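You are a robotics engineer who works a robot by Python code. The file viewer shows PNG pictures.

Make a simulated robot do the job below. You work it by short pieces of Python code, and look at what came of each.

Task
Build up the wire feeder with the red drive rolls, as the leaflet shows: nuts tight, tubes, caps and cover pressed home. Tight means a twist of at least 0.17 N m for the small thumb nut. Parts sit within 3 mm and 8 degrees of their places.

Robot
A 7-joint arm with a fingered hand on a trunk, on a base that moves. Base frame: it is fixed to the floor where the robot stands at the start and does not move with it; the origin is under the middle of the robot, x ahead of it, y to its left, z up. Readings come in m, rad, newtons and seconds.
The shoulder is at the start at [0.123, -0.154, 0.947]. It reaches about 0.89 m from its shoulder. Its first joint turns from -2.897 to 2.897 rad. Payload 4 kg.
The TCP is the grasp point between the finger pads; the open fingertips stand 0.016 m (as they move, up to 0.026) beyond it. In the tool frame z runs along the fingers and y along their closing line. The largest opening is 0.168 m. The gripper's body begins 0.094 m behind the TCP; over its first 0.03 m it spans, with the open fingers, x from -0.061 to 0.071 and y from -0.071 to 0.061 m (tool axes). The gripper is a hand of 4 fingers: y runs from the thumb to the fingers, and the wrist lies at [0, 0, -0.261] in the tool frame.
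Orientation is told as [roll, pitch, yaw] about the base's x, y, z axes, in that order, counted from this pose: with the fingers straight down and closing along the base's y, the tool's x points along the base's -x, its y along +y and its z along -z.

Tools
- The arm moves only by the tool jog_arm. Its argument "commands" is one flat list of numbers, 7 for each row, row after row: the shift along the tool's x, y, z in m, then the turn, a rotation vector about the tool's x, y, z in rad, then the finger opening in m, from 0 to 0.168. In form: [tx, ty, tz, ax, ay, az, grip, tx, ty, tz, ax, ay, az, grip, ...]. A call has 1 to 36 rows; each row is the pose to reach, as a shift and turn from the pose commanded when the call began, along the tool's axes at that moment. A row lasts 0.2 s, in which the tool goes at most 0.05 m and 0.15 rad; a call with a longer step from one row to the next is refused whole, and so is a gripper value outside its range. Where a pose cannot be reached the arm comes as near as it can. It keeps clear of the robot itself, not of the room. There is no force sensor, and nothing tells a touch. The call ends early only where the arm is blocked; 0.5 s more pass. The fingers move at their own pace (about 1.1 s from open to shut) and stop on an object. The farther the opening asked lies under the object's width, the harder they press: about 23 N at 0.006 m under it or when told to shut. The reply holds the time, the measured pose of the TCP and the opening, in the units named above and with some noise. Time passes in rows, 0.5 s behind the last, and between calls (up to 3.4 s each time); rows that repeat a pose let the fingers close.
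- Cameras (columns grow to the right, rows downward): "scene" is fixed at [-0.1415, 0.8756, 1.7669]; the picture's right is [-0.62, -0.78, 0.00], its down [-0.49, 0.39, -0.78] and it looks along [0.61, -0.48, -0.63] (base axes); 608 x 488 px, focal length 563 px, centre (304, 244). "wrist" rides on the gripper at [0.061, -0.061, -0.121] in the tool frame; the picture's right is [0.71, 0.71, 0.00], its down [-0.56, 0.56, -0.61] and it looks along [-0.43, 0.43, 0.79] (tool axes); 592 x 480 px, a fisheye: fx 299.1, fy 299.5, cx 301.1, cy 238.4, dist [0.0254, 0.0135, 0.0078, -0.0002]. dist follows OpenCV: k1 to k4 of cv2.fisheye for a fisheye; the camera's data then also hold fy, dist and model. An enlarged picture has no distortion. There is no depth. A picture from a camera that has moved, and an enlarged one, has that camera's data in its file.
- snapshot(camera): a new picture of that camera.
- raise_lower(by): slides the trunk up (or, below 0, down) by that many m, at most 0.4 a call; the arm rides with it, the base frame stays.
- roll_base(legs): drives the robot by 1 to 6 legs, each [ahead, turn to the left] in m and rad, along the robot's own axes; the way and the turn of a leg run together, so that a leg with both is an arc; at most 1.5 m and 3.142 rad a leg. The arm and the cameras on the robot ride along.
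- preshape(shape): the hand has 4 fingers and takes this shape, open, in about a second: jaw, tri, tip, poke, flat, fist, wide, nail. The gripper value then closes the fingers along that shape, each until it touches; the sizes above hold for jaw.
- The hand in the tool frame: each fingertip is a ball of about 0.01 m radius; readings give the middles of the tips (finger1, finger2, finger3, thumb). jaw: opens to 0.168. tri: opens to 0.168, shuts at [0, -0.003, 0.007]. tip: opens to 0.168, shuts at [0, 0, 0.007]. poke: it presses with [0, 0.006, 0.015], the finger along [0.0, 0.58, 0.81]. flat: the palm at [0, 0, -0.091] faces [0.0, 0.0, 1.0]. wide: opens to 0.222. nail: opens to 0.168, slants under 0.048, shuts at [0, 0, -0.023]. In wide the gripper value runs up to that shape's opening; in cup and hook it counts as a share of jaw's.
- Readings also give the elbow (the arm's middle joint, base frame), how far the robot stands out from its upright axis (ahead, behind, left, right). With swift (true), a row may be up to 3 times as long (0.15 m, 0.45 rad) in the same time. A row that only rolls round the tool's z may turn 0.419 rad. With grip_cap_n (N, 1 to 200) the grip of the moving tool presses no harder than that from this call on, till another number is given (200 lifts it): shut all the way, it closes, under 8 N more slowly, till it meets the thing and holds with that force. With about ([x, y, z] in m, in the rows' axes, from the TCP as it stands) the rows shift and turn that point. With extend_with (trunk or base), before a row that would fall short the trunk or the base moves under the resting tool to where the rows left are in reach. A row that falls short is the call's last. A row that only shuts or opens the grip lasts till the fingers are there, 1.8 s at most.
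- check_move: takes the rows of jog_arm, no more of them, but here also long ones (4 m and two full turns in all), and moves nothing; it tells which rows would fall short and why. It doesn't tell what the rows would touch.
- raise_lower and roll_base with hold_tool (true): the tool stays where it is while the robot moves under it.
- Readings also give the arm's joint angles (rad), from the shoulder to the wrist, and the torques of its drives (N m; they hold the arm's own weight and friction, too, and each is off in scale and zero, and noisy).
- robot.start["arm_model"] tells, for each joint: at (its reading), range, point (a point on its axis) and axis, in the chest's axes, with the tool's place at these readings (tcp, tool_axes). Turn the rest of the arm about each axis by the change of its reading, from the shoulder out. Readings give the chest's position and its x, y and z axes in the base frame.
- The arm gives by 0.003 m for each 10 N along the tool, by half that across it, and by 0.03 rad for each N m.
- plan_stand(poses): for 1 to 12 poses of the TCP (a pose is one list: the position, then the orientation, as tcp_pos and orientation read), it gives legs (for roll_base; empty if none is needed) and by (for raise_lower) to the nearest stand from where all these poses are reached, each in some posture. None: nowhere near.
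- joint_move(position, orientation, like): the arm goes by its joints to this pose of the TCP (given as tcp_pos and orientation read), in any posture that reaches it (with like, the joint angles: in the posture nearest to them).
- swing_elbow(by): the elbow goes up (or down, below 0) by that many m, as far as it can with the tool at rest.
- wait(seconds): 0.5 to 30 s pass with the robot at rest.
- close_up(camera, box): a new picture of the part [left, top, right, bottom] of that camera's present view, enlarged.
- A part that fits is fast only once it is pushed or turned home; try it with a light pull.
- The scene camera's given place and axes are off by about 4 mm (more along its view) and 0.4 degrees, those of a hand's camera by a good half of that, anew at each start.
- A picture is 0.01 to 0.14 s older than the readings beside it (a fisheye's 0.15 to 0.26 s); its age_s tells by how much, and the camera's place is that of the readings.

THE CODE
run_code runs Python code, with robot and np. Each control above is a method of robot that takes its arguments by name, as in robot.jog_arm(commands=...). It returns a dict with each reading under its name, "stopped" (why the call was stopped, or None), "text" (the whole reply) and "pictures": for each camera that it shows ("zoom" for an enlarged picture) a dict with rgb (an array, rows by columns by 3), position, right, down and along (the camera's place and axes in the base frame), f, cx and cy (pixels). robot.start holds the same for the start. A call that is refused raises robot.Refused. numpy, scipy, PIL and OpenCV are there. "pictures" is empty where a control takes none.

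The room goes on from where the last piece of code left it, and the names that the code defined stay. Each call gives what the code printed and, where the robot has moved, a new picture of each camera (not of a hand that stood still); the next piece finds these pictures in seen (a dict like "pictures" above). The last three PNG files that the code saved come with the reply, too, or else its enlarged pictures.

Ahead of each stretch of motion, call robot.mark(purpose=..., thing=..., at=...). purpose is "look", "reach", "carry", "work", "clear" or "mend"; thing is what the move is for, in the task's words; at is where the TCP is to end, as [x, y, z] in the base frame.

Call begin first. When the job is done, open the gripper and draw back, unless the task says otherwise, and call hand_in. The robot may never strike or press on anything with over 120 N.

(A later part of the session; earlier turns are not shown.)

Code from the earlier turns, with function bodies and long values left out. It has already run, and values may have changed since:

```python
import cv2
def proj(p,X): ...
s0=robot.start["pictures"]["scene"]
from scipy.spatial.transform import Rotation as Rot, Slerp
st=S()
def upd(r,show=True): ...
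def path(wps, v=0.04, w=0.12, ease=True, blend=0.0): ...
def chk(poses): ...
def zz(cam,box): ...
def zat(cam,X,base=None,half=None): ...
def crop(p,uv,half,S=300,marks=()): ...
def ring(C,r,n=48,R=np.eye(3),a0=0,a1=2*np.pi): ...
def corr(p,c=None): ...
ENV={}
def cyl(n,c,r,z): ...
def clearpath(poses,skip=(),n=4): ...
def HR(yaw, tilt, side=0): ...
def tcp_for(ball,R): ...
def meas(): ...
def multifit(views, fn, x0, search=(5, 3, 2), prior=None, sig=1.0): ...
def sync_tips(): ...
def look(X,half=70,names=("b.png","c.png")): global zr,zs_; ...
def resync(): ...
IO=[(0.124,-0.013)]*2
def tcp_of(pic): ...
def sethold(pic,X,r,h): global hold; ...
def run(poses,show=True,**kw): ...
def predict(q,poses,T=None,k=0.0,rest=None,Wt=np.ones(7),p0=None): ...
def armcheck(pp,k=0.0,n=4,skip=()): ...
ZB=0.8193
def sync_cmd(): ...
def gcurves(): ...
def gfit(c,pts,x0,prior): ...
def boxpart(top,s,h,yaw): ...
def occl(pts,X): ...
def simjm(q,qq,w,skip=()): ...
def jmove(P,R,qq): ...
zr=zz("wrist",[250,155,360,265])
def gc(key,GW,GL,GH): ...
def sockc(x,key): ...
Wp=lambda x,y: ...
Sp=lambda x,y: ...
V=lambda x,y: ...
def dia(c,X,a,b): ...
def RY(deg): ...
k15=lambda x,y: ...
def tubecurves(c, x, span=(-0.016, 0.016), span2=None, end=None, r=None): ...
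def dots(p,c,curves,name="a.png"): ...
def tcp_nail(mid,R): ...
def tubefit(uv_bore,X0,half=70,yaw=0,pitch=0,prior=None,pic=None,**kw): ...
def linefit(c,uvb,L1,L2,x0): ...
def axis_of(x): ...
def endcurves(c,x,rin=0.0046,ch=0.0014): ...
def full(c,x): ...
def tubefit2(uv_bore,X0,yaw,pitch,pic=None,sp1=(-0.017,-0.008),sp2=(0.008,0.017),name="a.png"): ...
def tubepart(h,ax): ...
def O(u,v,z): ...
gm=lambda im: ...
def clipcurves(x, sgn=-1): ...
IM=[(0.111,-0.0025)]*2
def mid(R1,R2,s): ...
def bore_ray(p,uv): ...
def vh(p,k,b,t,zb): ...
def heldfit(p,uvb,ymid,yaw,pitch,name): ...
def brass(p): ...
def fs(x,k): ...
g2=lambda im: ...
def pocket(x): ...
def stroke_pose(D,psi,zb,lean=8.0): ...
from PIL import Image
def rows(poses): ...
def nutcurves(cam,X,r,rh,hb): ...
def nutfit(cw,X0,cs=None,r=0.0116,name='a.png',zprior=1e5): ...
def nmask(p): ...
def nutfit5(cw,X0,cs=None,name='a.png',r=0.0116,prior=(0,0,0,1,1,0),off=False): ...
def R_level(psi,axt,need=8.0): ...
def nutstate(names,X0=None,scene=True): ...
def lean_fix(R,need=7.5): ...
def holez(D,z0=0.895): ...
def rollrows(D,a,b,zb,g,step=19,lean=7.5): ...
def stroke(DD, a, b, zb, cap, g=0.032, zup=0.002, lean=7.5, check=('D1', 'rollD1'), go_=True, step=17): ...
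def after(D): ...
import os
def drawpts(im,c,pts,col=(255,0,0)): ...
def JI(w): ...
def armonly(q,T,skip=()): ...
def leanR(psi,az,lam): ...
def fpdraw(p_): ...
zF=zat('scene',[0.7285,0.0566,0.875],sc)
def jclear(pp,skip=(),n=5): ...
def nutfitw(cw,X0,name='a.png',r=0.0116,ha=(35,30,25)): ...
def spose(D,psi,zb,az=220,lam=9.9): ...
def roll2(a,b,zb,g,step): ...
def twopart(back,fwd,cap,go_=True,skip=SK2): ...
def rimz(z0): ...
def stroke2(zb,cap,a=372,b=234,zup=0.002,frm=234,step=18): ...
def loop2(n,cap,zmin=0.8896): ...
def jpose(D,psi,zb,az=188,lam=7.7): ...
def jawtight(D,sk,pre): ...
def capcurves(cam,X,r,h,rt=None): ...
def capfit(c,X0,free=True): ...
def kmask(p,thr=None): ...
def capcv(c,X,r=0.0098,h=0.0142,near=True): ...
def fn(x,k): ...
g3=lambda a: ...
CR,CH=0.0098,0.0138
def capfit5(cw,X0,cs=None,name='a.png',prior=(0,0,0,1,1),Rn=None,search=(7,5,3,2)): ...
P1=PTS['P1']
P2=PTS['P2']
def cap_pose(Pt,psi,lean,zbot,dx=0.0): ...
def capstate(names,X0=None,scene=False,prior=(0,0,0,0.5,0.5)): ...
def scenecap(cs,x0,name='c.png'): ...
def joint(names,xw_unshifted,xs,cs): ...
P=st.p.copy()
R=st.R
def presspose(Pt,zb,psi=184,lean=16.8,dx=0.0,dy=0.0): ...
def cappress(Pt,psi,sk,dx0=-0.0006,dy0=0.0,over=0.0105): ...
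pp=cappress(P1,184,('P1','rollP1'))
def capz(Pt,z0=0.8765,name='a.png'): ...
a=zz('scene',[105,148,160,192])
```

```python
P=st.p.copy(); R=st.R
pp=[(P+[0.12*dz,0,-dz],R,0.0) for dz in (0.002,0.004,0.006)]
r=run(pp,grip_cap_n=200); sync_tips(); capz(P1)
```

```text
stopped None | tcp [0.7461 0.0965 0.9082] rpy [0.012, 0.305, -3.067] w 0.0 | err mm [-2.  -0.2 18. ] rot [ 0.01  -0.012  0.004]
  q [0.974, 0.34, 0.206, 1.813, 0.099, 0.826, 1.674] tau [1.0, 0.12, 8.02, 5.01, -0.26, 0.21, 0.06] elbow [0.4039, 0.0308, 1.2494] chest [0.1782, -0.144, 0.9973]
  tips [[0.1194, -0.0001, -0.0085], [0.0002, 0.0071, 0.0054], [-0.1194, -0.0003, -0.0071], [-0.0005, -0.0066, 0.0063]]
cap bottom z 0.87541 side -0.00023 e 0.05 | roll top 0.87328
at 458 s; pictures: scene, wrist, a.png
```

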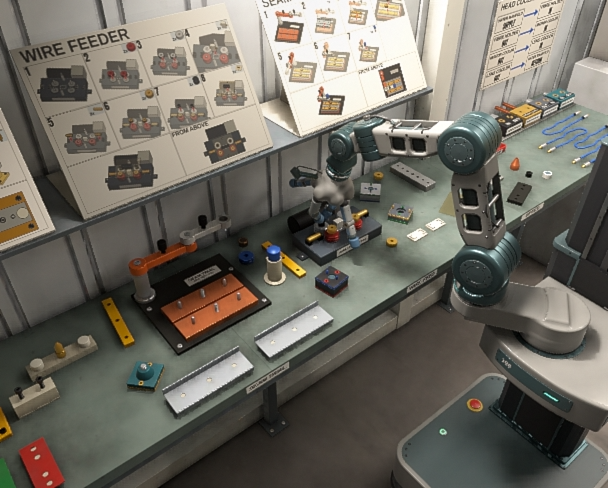

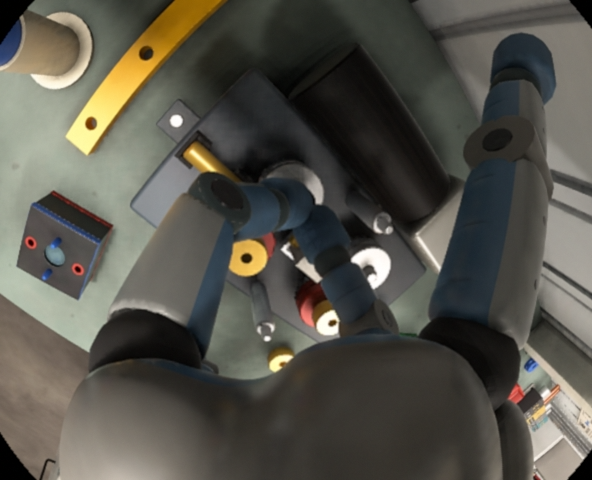

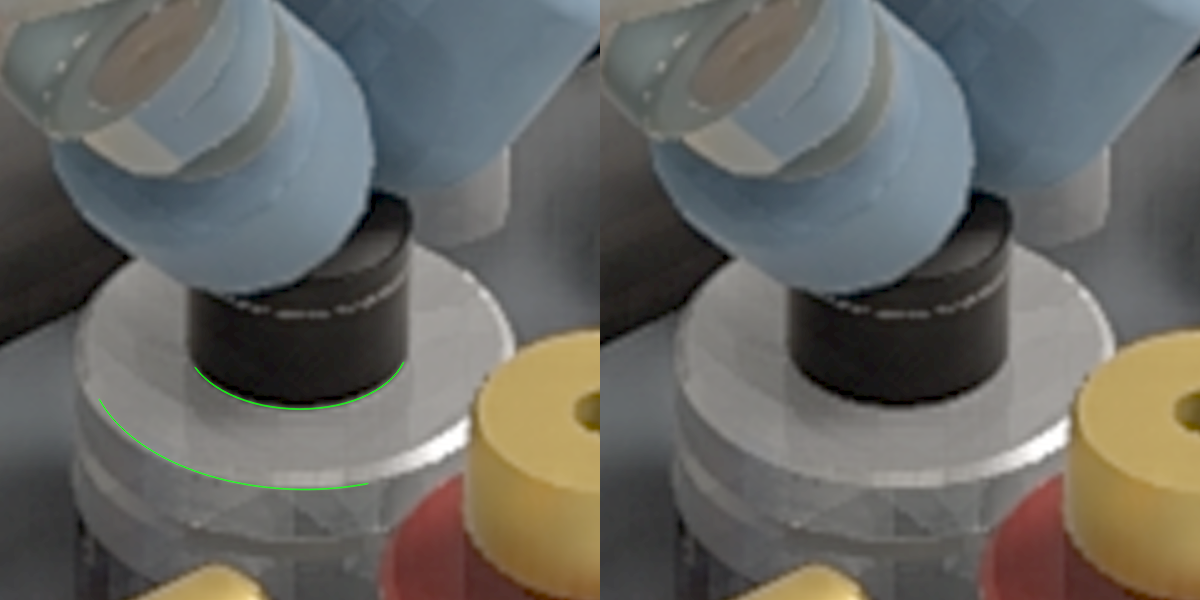

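```python
def pulltest(Pt,psi):
    dx0=-0.0006
    up=[presspose(Pt,z,psi,dx=dx0+0.12*max(0,0.9-z))+(0.0,) for z in (0.889,0.897,0.904)]+[presspose(Pt,0.905,psi,dx=dx0)+(0.026,)]
    dn=[presspose(Pt,z,psi,dx=dx0)+(0.026,) for z in (0.900,0.893,0.8885,0.888)]
    pl=[presspose(Pt,0.888,psi,dx=dx0)+(0.0,)]*3+[presspose(Pt,z,psi,dx=dx0)+(0.0,) for z in (0.8895,0.891,0.892)]
    return up,dn,pl
up,dn,pl=pulltest(P1,184)
r=run(up+dn,show=False); r=run(pl,grip_cap_n=4); sync_tips(); capz(P1); look([P1[0],P1[1],0.885],70)
```

```text
stopped None | tcp [0.7466 0.0971 0.8959] rpy [0.017, 0.288, -3.067] w 0.0176 | err mm [ 0.5  0.4 -2.8] rot [0.004 0.005 0.003]
  q [0.97, 0.347, 0.223, 1.826, 0.096, 0.81, 1.676] tau [0.76, -0.42, -12.75, -9.35, 0.42, -0.75, 0.02] elbow [0.4097, 0.0362, 1.2448] chest [0.1819, -0.1416, 0.9975]
  tips [[0.1067, -0.0004, -0.0001], [-0.0003, 0.0188, 0.0059], [-0.1139, -0.0006, -0.0042], [0.001, -0.017, 0.006]]
cap bottom z 0.87569 side -0.00001 e 0.17 | roll top 0.87381
at 462 s; pictures: scene, wrist, a.png, b.png, c.png
```

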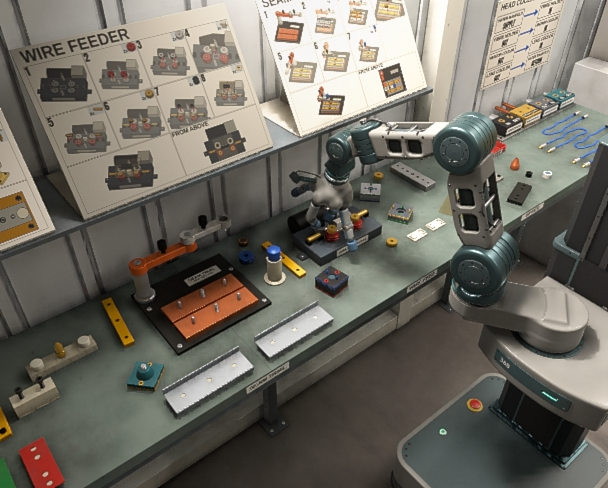

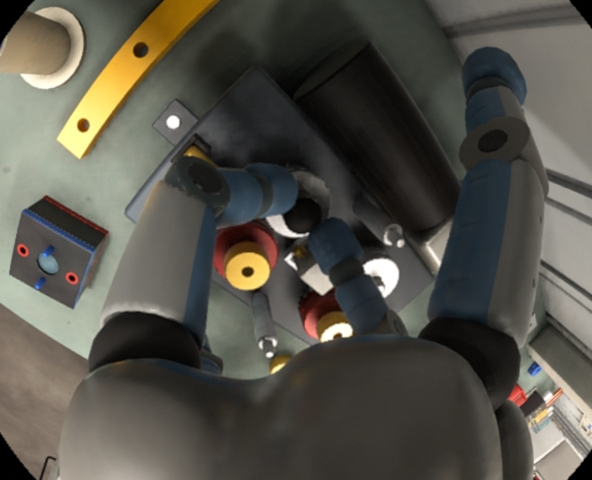

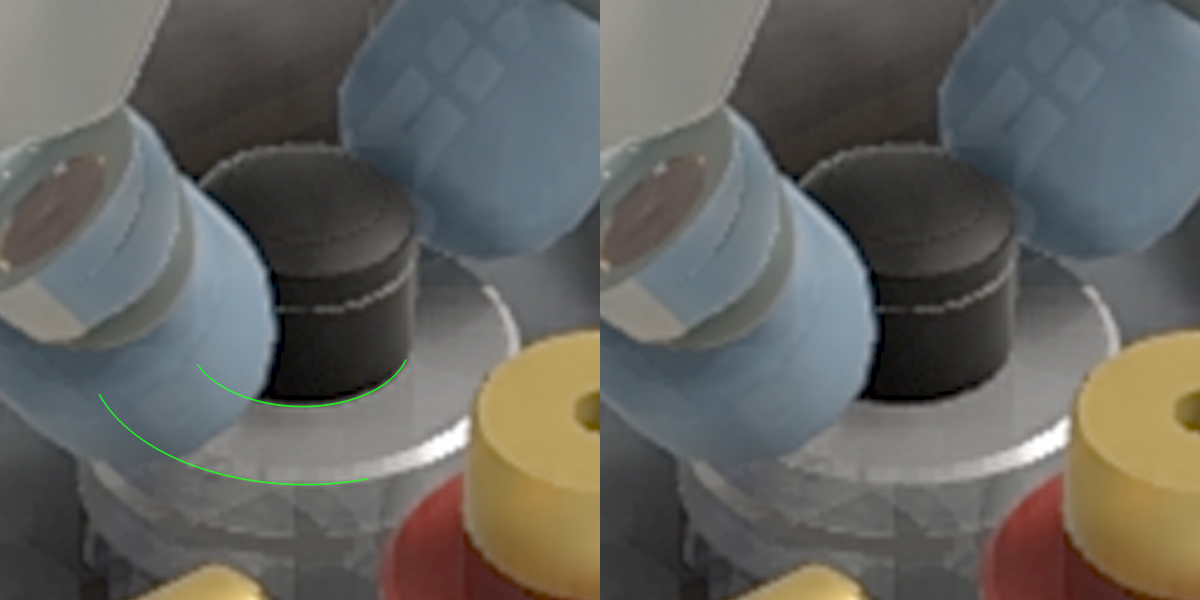

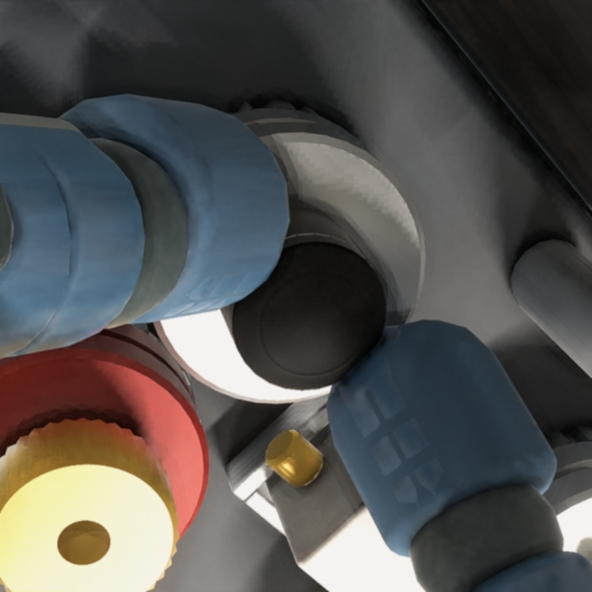

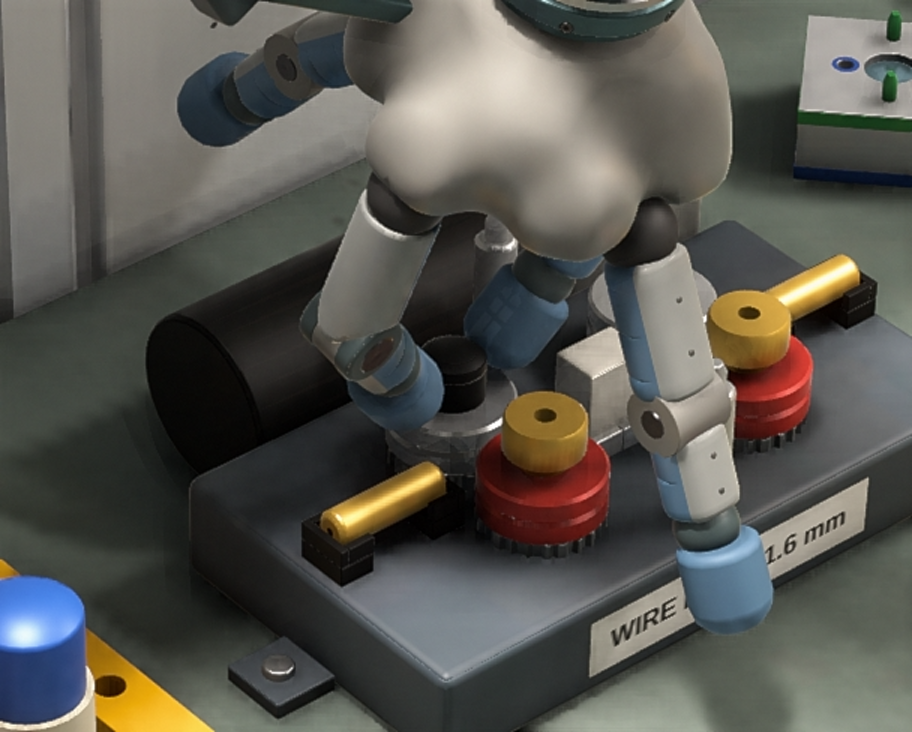

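```python
def rollpos(cs,Pt,arcs=((-20,25),(75,125))):
    az=np.arctan2(*(cs['position']-Pt)[[1,0]]); t=np.array([-np.sin(az),np.cos(az),0])
    c2=[ring([0,0,0],0.0186,25,a0=az+np.radians(a),a1=az+np.radians(b)) for a,b in arcs]
    x2,e2=multifit([(cs,0,1)],lambda x,k:[q+[Pt[0],Pt[1],x[0]]+t*x[1] for q in c2],[0.874,0],search=(3,2),sig=0.8); return np.round(x2,5),round(e2,2)
zn=corr(zat('scene',[P1[0],P1[1],0.882],corr(s0)))
print('rest before',rollpos(corr(zF),P1),'now',rollpos(zn,P1))
import glob
fl=sorted(glob.glob('pics/*zoom*.png'),key=lambda f:int(os.path.basename(f).split('_')[0]))[-14:]; print(fl)
A=crop(corr(zF),proj(corr(zF),[P1[0],P1[1],0.875])[0],60,600,[]); B=crop(zn,proj(zn,[P1[0],P1[1],0.875])[0],60,600,[])
Image.fromarray(g3(np.hstack([A,B]))).save('a.png')
```

```text
rest before (array([0.8735, 0.0006]), 0.39) now (array([0.8739, 0.0008]), 0.36)
['pics/1099_zoom.png', 'pics/1100_zoom.png', 'pics/1101_zoom.png', 'pics/1103_zoom.png', 'pics/1104_zoom.png', 'pics/1105_zoom.png', 'pics/1106_zoom.png', 'pics/1110_zoom.png', 'pics/1111_zoom.png', 'pics/1112_zoom.png', 'pics/1113_zoom.png', 'pics/1115_zoom.png', 'pics/1116_zoom.png', 'pics/1118_zoom.png']
at 462 s; pictures: a.png
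```

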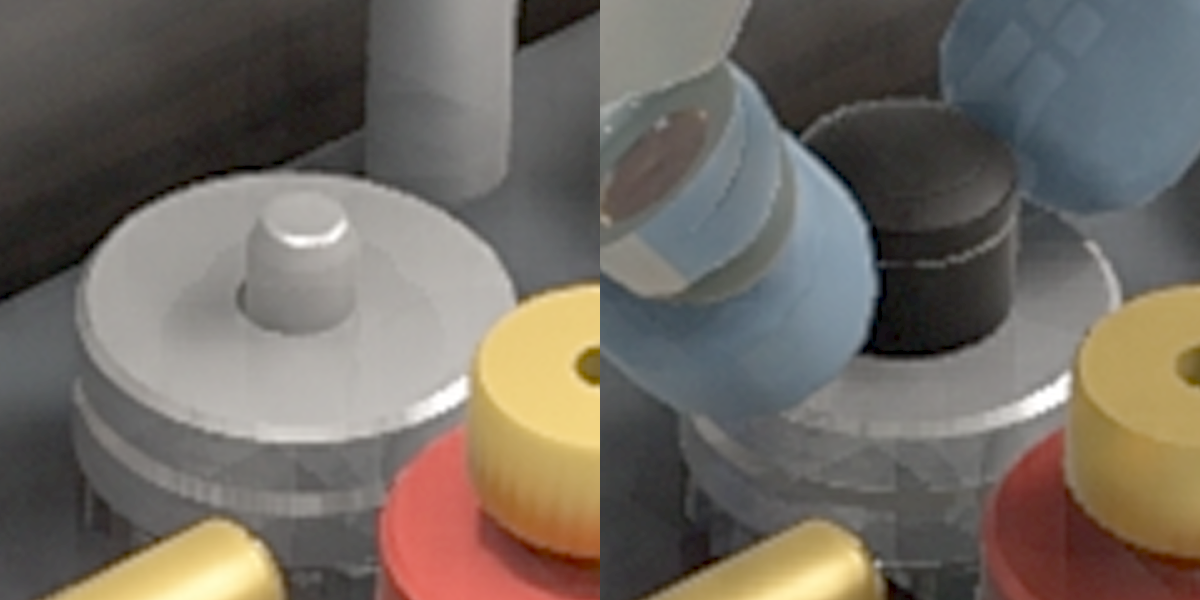

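```python
C2=np.array([0.596,-0.629,0.8331]); cyl('cap1',P1[:2],CR,(0.8754,0.8897)); cyl('cap2',C2[:2],CR,(ZB,0.8335))
Rc2=HR(163,-9.8); Pc2=tcp_for([C2[0],C2[1],0.8312],Rc2)
st.idle=IO; st.held=0; st.part=None
g_=st.g; st.g=0.026
pp=[(st.p,st.R,0.026)]+path([(st.p+[-0.002,0,0.016],st.R,0.028,0.014),(st.p+[-0.03,-0.005,0.05],st.R,0.03,0.028),(np.array([0.65,-0.06,0.965]),HR(176,-14),0.032,0.048),(np.array([0.605,-0.45,0.94]),HR(166,-11),0.032,0.048),(Pc2+[0,0.035,0.055],Rc2,0.032,0.04),(Pc2+[0,0.002,0.022],Rc2,0.032,0.02)],blend=0.8); st.g=g_
print(len(pp),clearpath(pp,n=6)); qs=armcheck(pp)
ext=[(Pc2,Rc2,0.03),(Pc2+[0,0.002,0.012],Rc2,0.0),(Pc2+[0,0.012,0.03],Rc2,0.0)]
chk(pp+ext); print(np.round(predict(st.last['joint angles'],pp+ext)[-3:],2))
```

```text
23 [(3.3, 'cap1', 'thumb', 0), (5.2, 'guide', 'f2', 0), (7.2, 'rollP1', 'thumb', 0), (8.0, 'shelf', 'wrist', 1), (9.4, 'P1', 'thumb', 0), (10.8, 'postB', 'f2', 0)]
end q [ 2.23  0.46  0.78  1.06 -0.32  1.16  1.06] j5 at [ 0.501  -0.5626  1.1362] cap1/thumb 3.3 guide/f2 5.2 rollP1/thumb 7.2 shelf/wrist 8.1
26 rows: every row is in reach
fingertips at the last pose, as now bent (base frame): [[0.697, -0.648, 0.882], [0.591, -0.635, 0.858], [0.488, -0.584, 0.849], [0.602, -0.601, 0.858]]
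[[ 2.21  0.47  0.81  1.09 -0.28  1.11  1.02]
 [ 2.22  0.47  0.79  1.08 -0.3   1.14  1.04]
 [ 2.2   0.48  0.74  1.11 -0.31  1.16  1.06]]
at 462 s; pictures: scene, wrist
```

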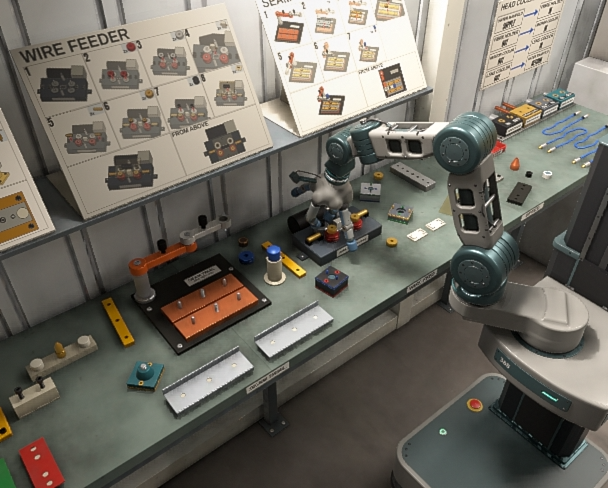

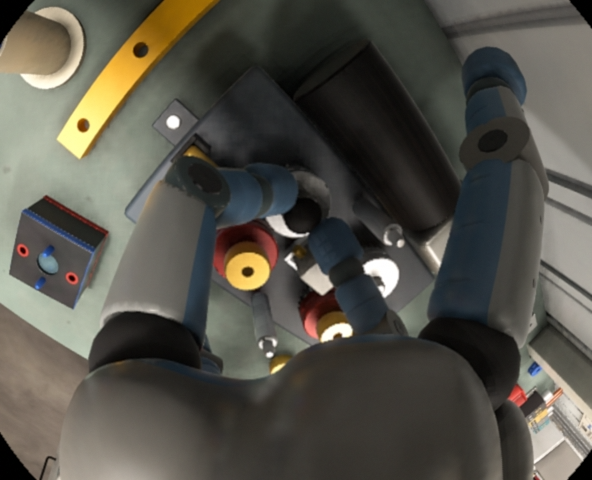

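```python
robot.mark(purpose="reach",thing="black cap",at=[float(v) for v in Pc2])
r=run(pp,grip_cap_n=2); sync_tips()
if 'out of reach' in r['text']: print(r['text'])
capz(P1,name='d.png'); print('roll',rollpos(corr(zat('scene',[P1[0],P1[1],0.882],corr(s0))),P1))
look(C2,60); cw=corr(zr); x=capfit5(cw,C2,prior=(0,0,1e5,1e3,1e3),search=(14,9,5,3)); print('dv',st.p-tcp_of(zr)[0])
Image.open('d.png').save('c.png')
```

```text
stopped stopped in row 22: the arm was blocked (arm near the robot's body); the commanded pose is now the measured one | tcp [ 0.5949 -0.5978  0.8835] rpy [-0.01, 0.161, 2.849] w 0.0312 | err mm [ 0.  28.9 23.4] rot [0.012 0.007 0.006]
  q [2.187, 0.482, 0.667, 1.173, -0.328, 1.178, 1.075] tau [0.05, -0.58, -16.35, -7.85, -0.27, -0.13, 0.05] elbow [0.405, -0.3484, 1.1836] chest [0.1824, -0.1436, 0.9977]
  tips [[0.1243, -0.0003, -0.013], [-0.0007, 0.0251, 0.0068], [-0.1234, -0.0001, -0.0127], [-0.0007, -0.0247, 0.0067]]
!! clock: 467.5
tcp_pos: [0.5949, -0.5978, 0.8835]
orientation: [-0.01, 0.161, 2.849]
width: 0.0312
shape: tip
fingertips: [[0.1243, -0.0003, -0.013], [-0.0007, 0.0251, 0.0068], [-0.1234, -0.0001, -0.0127], [-0.0007, -0.0247, 0.0067]]
joint angles: [2.187, 0.482, 0.667, 1.173, -0.328, 1.178, 1.075]
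joint torques: [0.05, -0.58, -16.35, -7.85, -0.27, -0.13, 0.05]
elbow: [0.405, -0.3484, 1.1836]
joints allow a turn about the tool's z of: [1.92, -0.349]
trunk travel left (down, up): [-0.482, 0.108]
robot x, y, heading: [0.181, -0.1457, 1.568]
stands out: [0.26, 0.528, 0.267, 0.543]
chest position: [0.1824, -0.1436, 0.9977]
chest axes: [[-0.0006, 1.0, 0.0011], [-1.0, -0.0006, 0.0003], [0.0003, -0.0011, 1.0]]
stopped in row 22: the arm was blocked (arm near the robot's body); the commanded pose is now the measured one
cap bottom z 0.87577 side 0.00009 e 0.05 | roll top 0.87373
roll (array([0.874 , 0.0011]), 0.36)
fit [ 0.5964 -0.629   0.8331] [-0.  0.] 0.28
dv [ 0.0001 -0.0286 -0.0217]
at 468 s; pictures: scene, wrist, b.png, a.png, c.png
```

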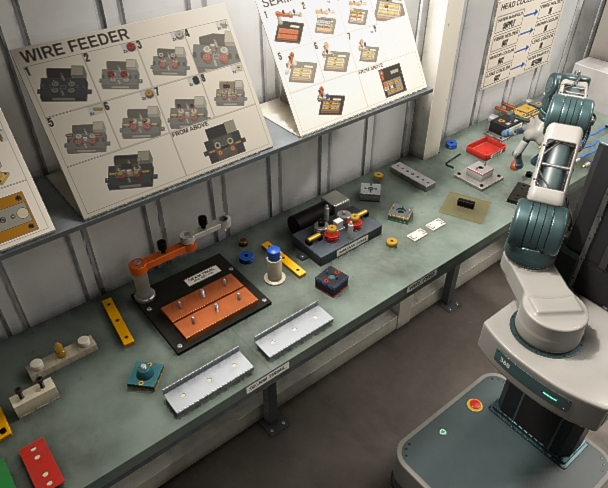

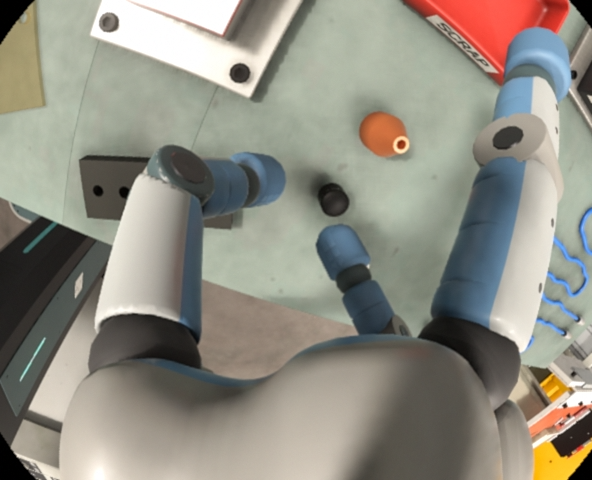

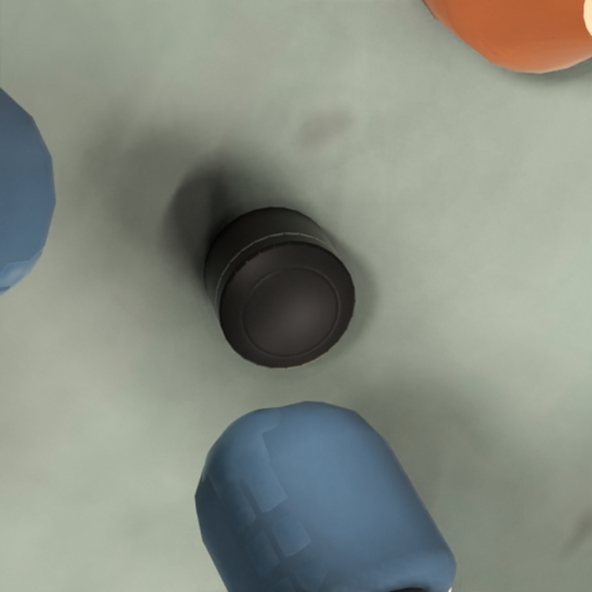

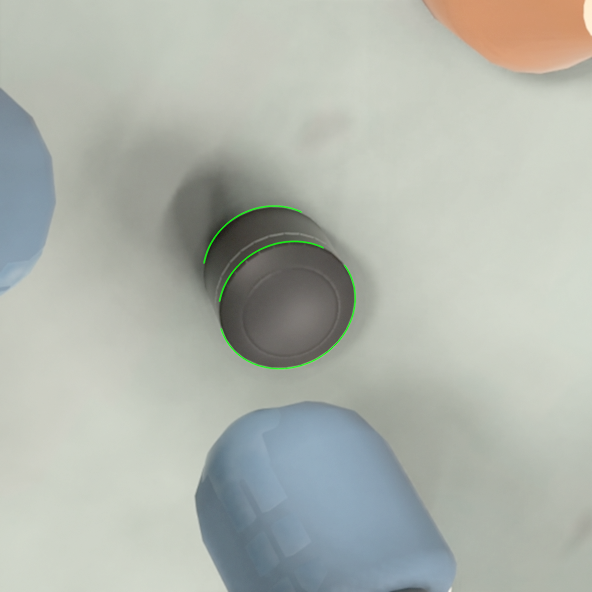

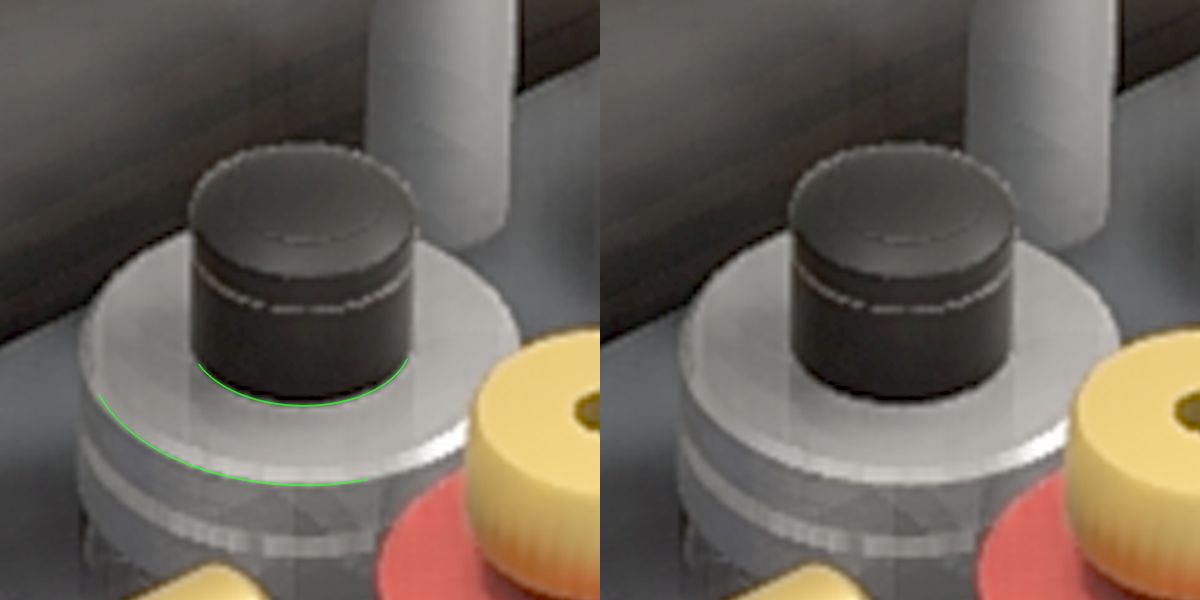

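```python
resync()
r=robot.roll_base(legs=[[-0.11,0.0]],hold_tool=True); upd(r); print(r['text'][-300:]); Rm=meas()[1]; resync(); sync_cmd(); st.R=Rm
look(C2,60); cw=corr(zr); x=capfit5(cw,C2,prior=(0,0,1e5,1e3,1e3),search=(14,9,5,3)); print('dv',st.p-tcp_of(zr)[0])
```

```text
stopped None | tcp [ 0.5957 -0.5972  0.8844] rpy [-0.009, 0.164, 2.849] w 0.0312 | err mm [0.8 0.6 0.9] rot [-0.002 -0.003 -0.   ]
  q [1.95, 0.656, 0.36, 1.653, -0.22, 1.005, 1.021] tau [0.62, -0.67, -12.26, -7.43, -0.1, -0.11, 0.0] elbow [0.3984, -0.3623, 1.2306] chest [0.1825, -0.2543, 0.9985]
  tips [[0.1243, -0.0003, -0.013], [-0.0007, 0.0251, 0.0068], [-0.1234, -0.0001, -0.0127], [-0.0007, -0.0247, 0.0067]]
1, 0.0]
elbow: [0.3984, -0.3623, 1.2306]
trunk travel left (down, up): [-0.482, 0.108]
robot x, y, heading: [0.1827, -0.2503, 1.57]
stands out: [0.255, 0.418, 0.267, 0.543]
chest position: [0.1825, -0.2543, 0.9985]
chest axes: [[-0.0022, 1.0, 0.0003], [-1.0, -0.0022, 0.0001], [0.0001, -0.0003, 1.0]]
sync mm [ 0.   0.2 -0.1] [ 0.0053 -0.0033  0.0019] res 0.001 meas-cmd [-0.  -0.2  0.1]
fit [ 0.5959 -0.6302  0.8331] [0. 0.] 0.46
dv [0.0009 0.0014 0.0006]
at 470 s; pictures: scene, wrist, b.png, c.png, a.png
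```

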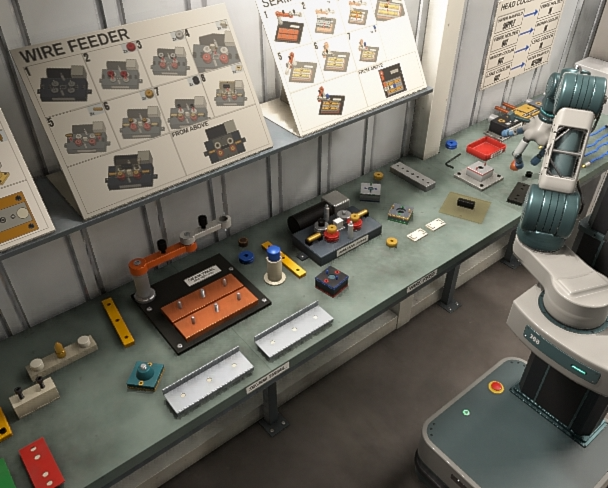

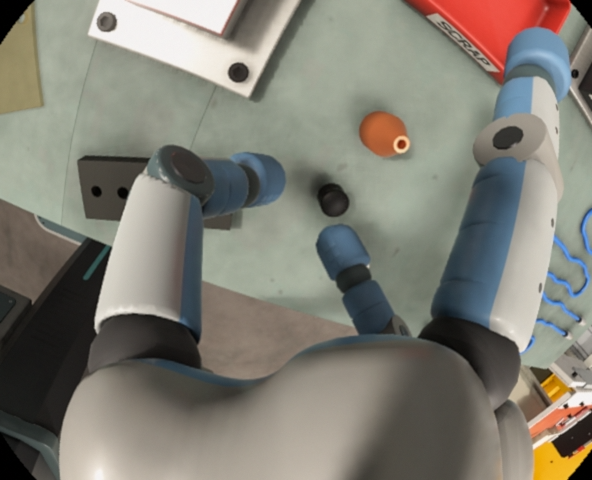

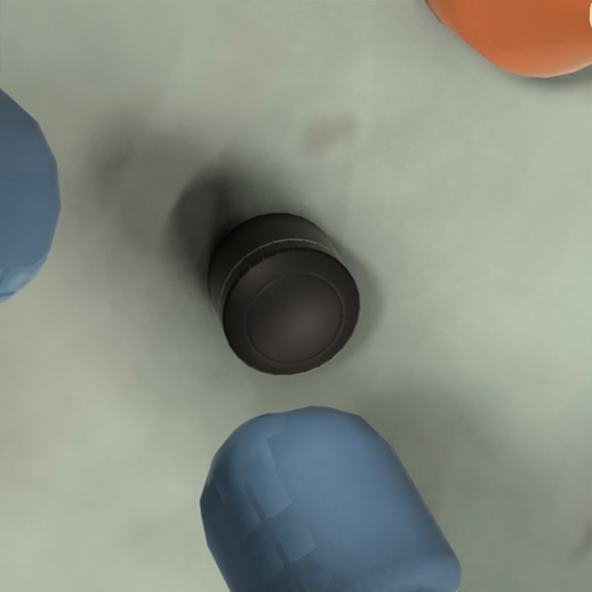

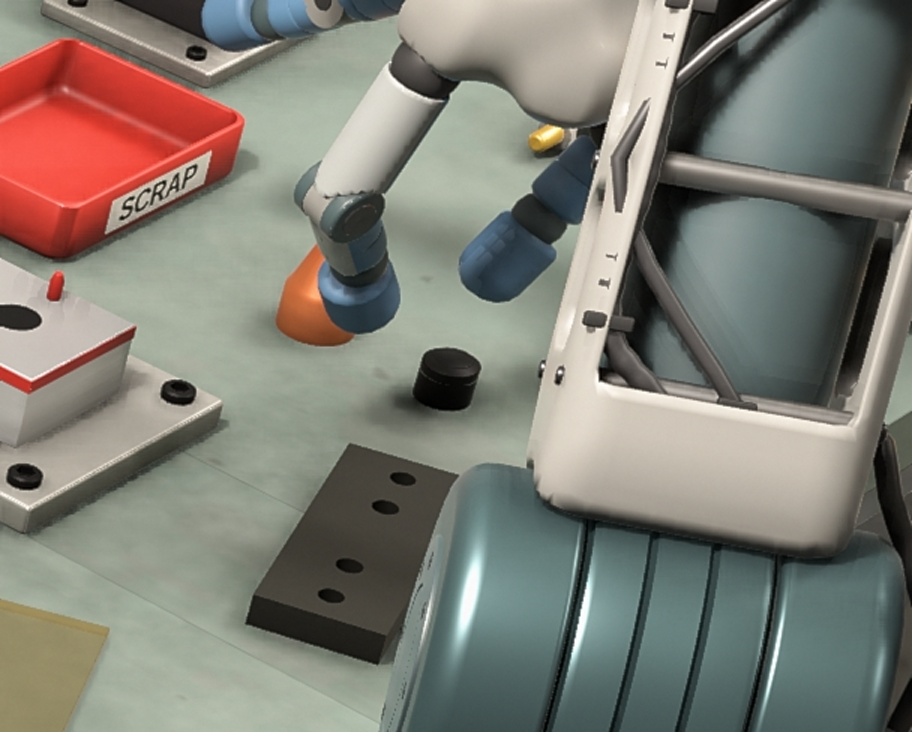

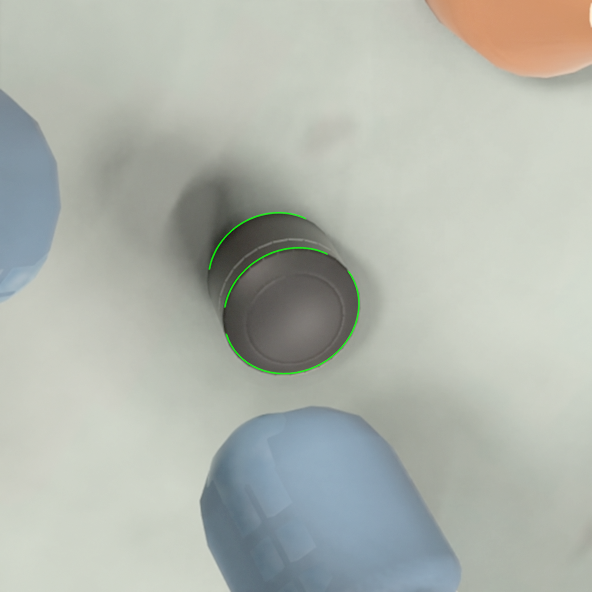

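```python
C2=np.array([0.5962,-0.6296,0.8331]); cyl('cap2',C2[:2],CR,(ZB,0.8335))
Rc2=HR(165,-10); Pg=tcp_for([C2[0],C2[1],0.8322],Rc2)+[0.0005,0.0007,0.0006]
pp=path([(Pg+[0,0.003,0.022],Rc2,0.032,0.016),(Pg+[0,0,0.008],Rc2,0.031,0.011),(Pg,Rc2,0.029,0.007)],blend=0.5); print(len(pp),clearpath(pp)); print(np.round(predict(st.last['joint angles'],pp)[-1],2)); ok=chk(pp)
r=run(pp); sync_tips(); look(C2,60); pv,Rv=tcp_of(zr)
x=capfit5(corr(zr),C2,prior=(0,0,1e5,1e3,1e3)); print('in tool',Rv.T@(x[:3]-[0,0,0.002]-pv),'dv',st.p-pv)
x=capfit5(corr(zr),x[:3],prior=(0,0,0,1e3,1e3)); print('in tool',Rv.T@(x[:3]-[0,0,0.002]-pv))
```

```text
6 [(3.0, 'bench', 'f2', 5), (3.8, 'cap2', 'f2', 5), (10.6, 'lens', 'f2', 5), (20.6, 'bplate', 'thumb', 5)]
[ 1.99  0.65  0.49  1.63 -0.2   0.89  0.94]
6 rows: every row is in reach
fingertips at the last pose, as now bent (base frame): [[0.711, -0.659, 0.874], [0.59, -0.653, 0.833], [0.475, -0.596, 0.83], [0.603, -0.605, 0.833]]
stopped None | tcp [ 0.5955 -0.6282  0.8404] rpy [-0.006, 0.173, 2.879] w 0.0287 | err mm [-0.   0.4  0.7] rot [ 0.006 -0.     0.   ]
  q [1.986, 0.649, 0.496, 1.609, -0.208, 0.908, 0.942] tau [0.7, -0.81, -13.54, -7.19, -0.3, -0.11, 0.01] elbow [0.4101, -0.3949, 1.2111] chest [0.1824, -0.2539, 0.9985]
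  tips [[0.1243, -0.0003, -0.013], [0.0005, 0.0248, 0.0066], [-0.1234, -0.0001, -0.0127], [-0.0004, -0.0247, 0.0071]]
fit [ 0.5962 -0.6299  0.8331] [-0.  0.] 0.25
in tool [-0.0008  0.0009  0.009 ] dv [-0.0002  0.0003 -0.0004]
fit [ 0.597  -0.629   0.8359] [-0.  0.] 0.13
in tool [ 0.0002 -0.0002  0.0064]
at 472 s; pictures: scene, wrist, b.png, c.png, a.png
```

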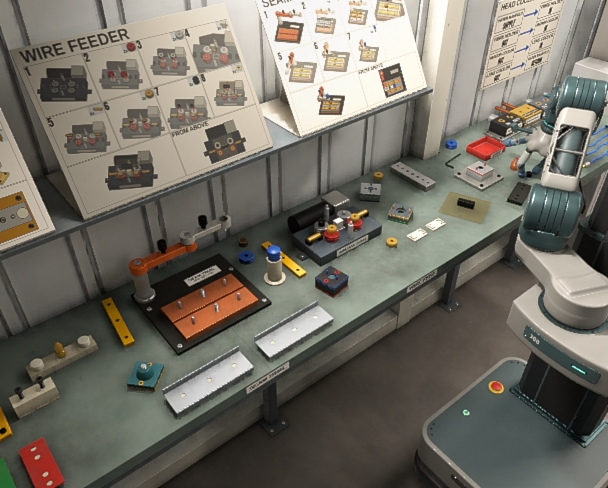

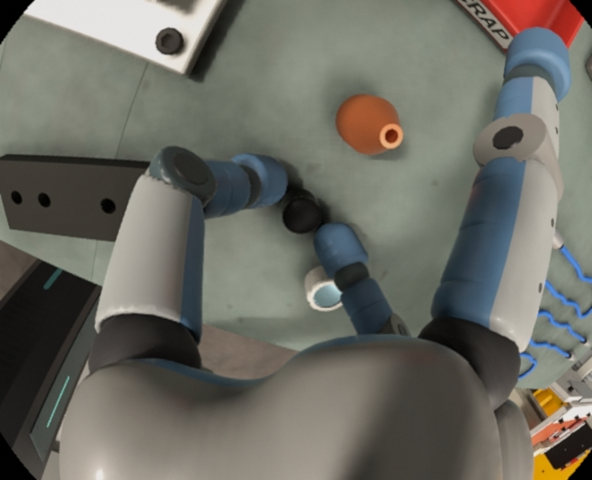

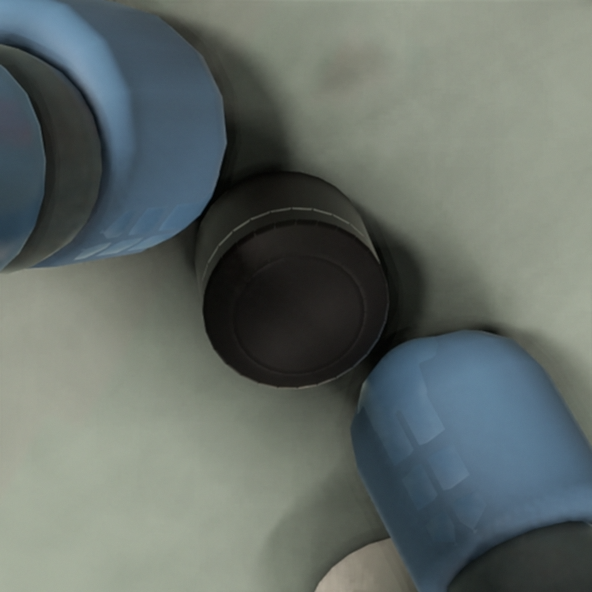

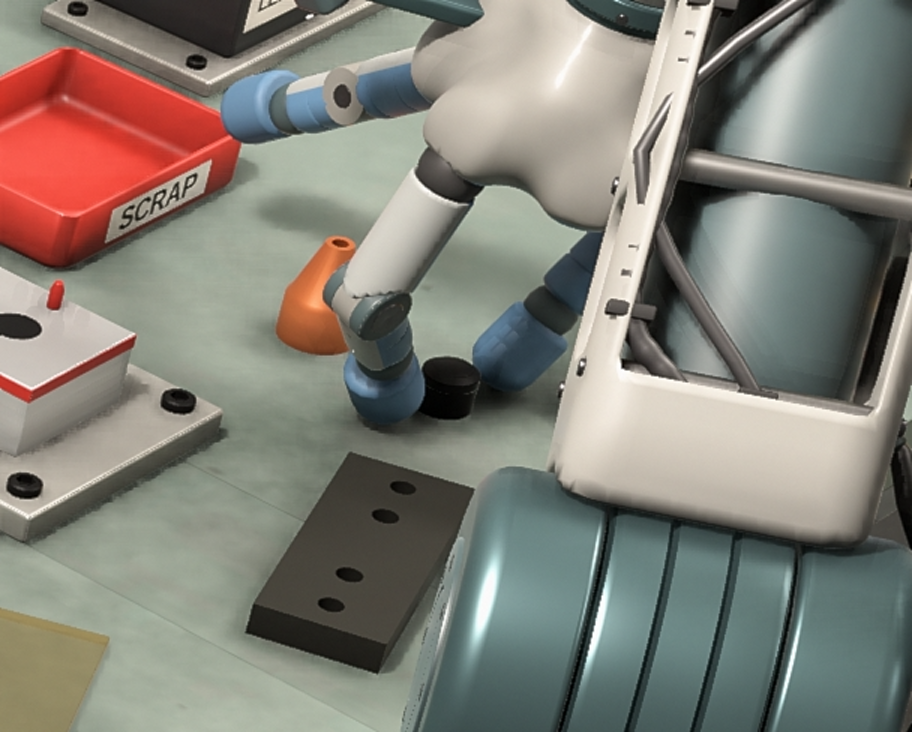

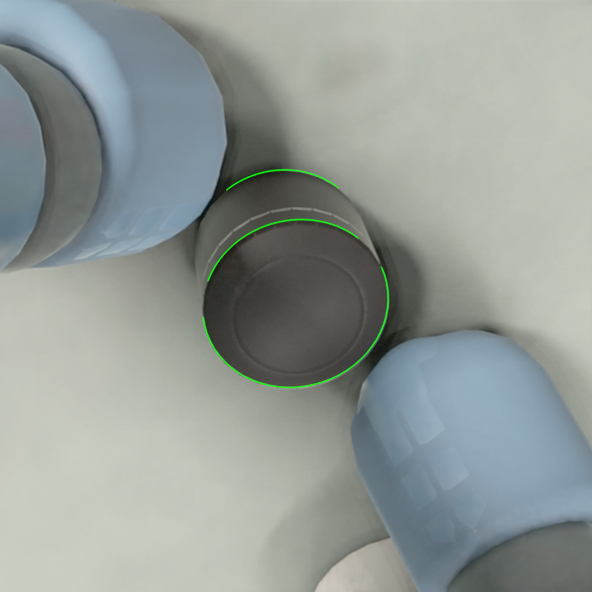

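```python
P=st.p.copy(); R=st.R
pp=[(P,R,0.026)]+[(P,R,0.0)]*4+[(P+[0,0.4*max(0,dz-0.012),dz],R,0.0) for dz in (0.003,0.009,0.018,0.028,0.034)]
robot.mark(purpose="carry",thing="black cap",at=[float(P2[0]),float(P2[1]),0.895])
r=run(pp,grip_cap_n=2); sync_tips(); look(st.p+[0,0,-0.005],60); pv,Rv=tcp_of(zr)
x=capfit5(corr(zr),pv+Rv@np.array([0.0,0,0.0046]),prior=(0,0,0,0.5,0.5))
axc=Rv.T@Rot.from_rotvec([x[3],x[4],0]).apply([0,0,-1]); print(np.round(np.degrees(axc),1)); sethold(zr,x[:3],CR,CH); st.held=0.016
```

```text
stopped None | tcp [ 0.5939 -0.619   0.8744] rpy [-0.005, 0.174, 2.879] w 0.0194 | err mm [-1.6  0.8  0.7] rot [ 0.005 -0.001  0.   ]
  q [1.977, 0.656, 0.422, 1.599, -0.232, 0.99, 0.976] tau [0.92, -0.35, -12.6, -7.56, -0.28, -0.15, 0.05] elbow [0.4019, -0.3813, 1.224] chest [0.1824, -0.2539, 0.9985]
  tips [[0.1191, 0.0004, -0.0081], [-0.0001, 0.0185, 0.0054], [-0.1196, -0.0005, -0.0081], [0.0001, -0.0183, 0.0061]]
fit [ 0.5948 -0.618   0.87  ] [-0.4  0.5] 0.05
[-10.1   0.6  56.4]
hold [ 0.0003 -0.0013  0.0042]
at 475 s; pictures: scene, wrist, b.png, c.png, a.png
```

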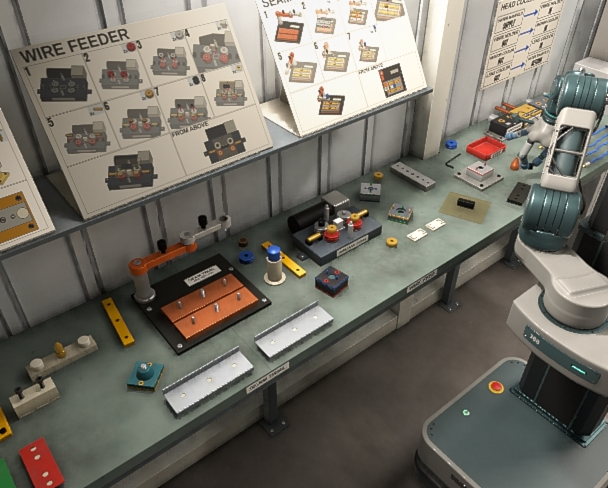

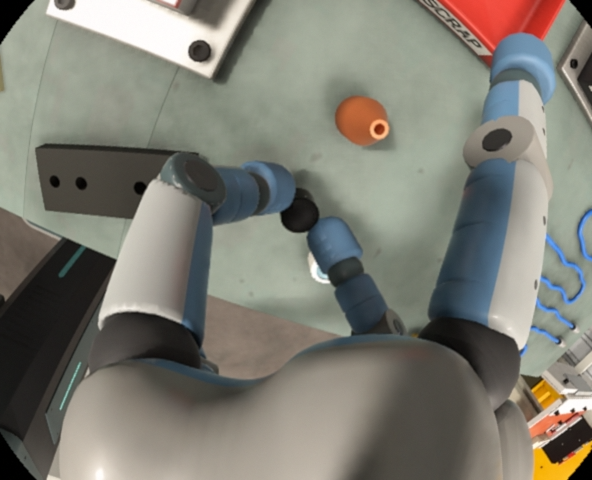

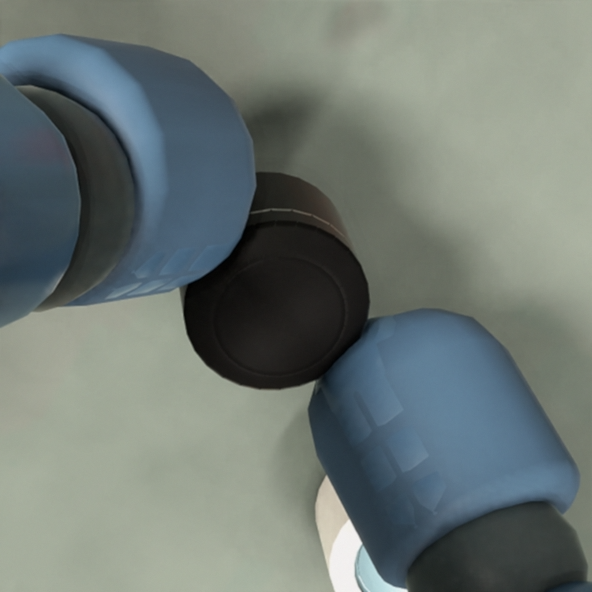

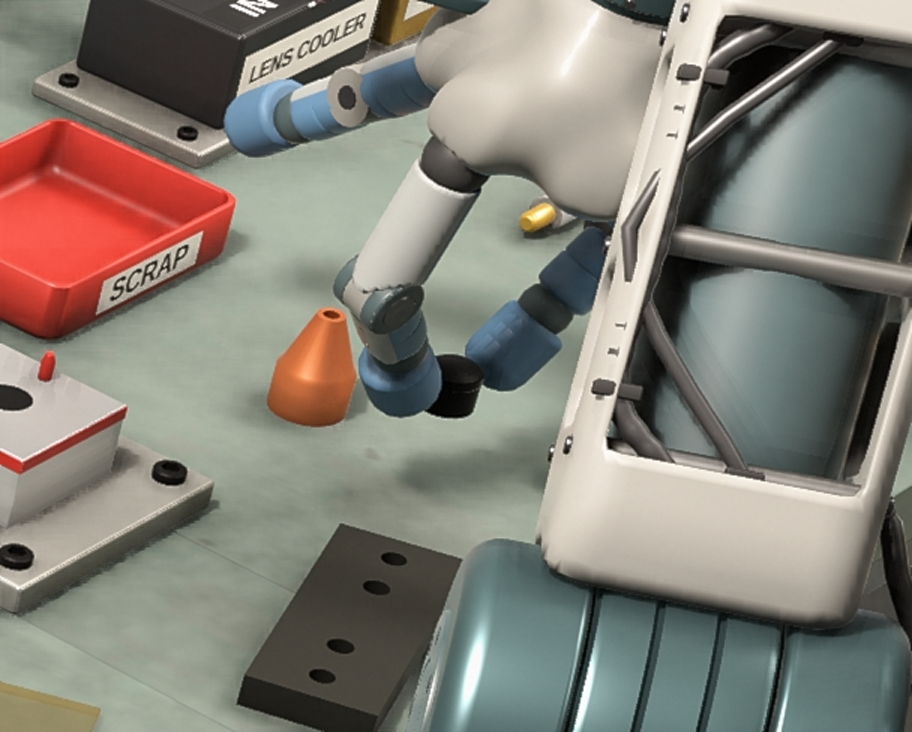

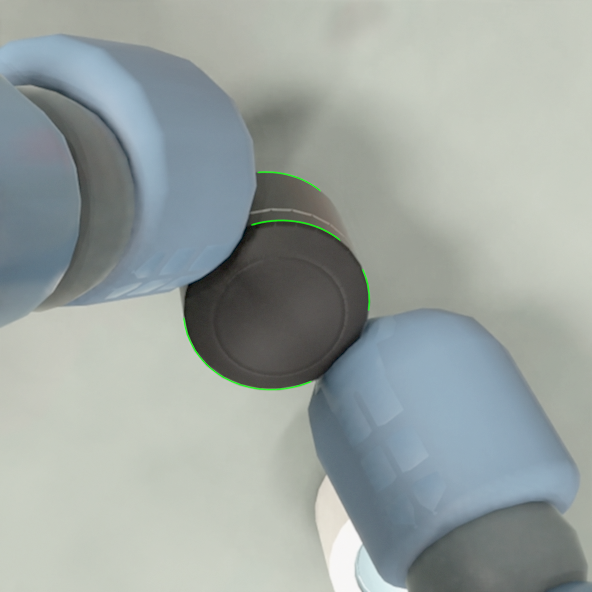

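```python
ENV.pop('cap2',None); st.idle=IM
Ph,Rh=cap_pose(P2,177,16.5,P2[2]+0.005)
wp=[(st.p+[0.008,0.07,0.045],st.R,0,0.035),(np.array([0.64,-0.22,0.95]),HR(173,-13.5),0,0.048),(Ph+[-0.03,-0.035,0.042],RY(-1.5)@Rh,0,0.042),(Ph,Rh,0,0.018)]
pp=path(wp,blend=0.8); c=clearpath(pp,n=6); print(len(pp),c); qs=armcheck(pp)
if c[0][0]>3 and chk(pp):
    robot.mark(purpose="carry",thing="black cap",at=[float(v) for v in cap_pose(P2,177,16,0.876)[0]])
    r=run(pp,grip_cap_n=3); sync_tips(); look([P2[0],P2[1],0.893],70)
    if 'out of reach' in r['text']: print(r['text'])
```

```text
19 [(4.3, 'P2', 'part', 18), (5.9, 'shelf', 'wrist', 18), (9.7, 'leaf0', 'wrist', 18), (12.1, 'guide', 'thumb', 18), (14.2, 'rollP2', 'part', 18), (14.5, 'nut2', 'part', 17)]
end q [0.9  0.36 0.25 1.75 0.13 0.86 1.82] j5 at [0.6049 0.0044 1.1879] P2/part 4.3 shelf/wrist 5.9 leaf0/wrist 9.7 guide/thumb 12.1
19 rows: every row is in reach
fingertips at the last pose, as now bent (base frame): [[0.857, 0.01, 0.949], [0.746, -0.002, 0.902], [0.629, 0.022, 0.882], [0.748, 0.034, 0.903]]
stopped None | tcp [0.7437 0.0146 0.9091] rpy [-0.019, 0.287, 3.089] w 0.0197 | err mm [-2.5 -1.1  2.2] rot [0.003 0.    0.003]
  q [0.906, 0.358, 0.243, 1.752, 0.129, 0.867, 1.82] tau [0.0, -0.37, -11.44, -7.64, 0.03, -0.6, 0.04] elbow [0.4065, -0.0604, 1.2452] chest [0.1824, -0.2539, 0.9981]
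  tips [[0.1109, -0.0004, -0.003], [0.0003, 0.0177, 0.0063], [-0.117, 0.0, -0.0065], [0.0001, -0.0183, 0.0061]]
at 479 s; pictures: scene, wrist, b.png, c.png
```

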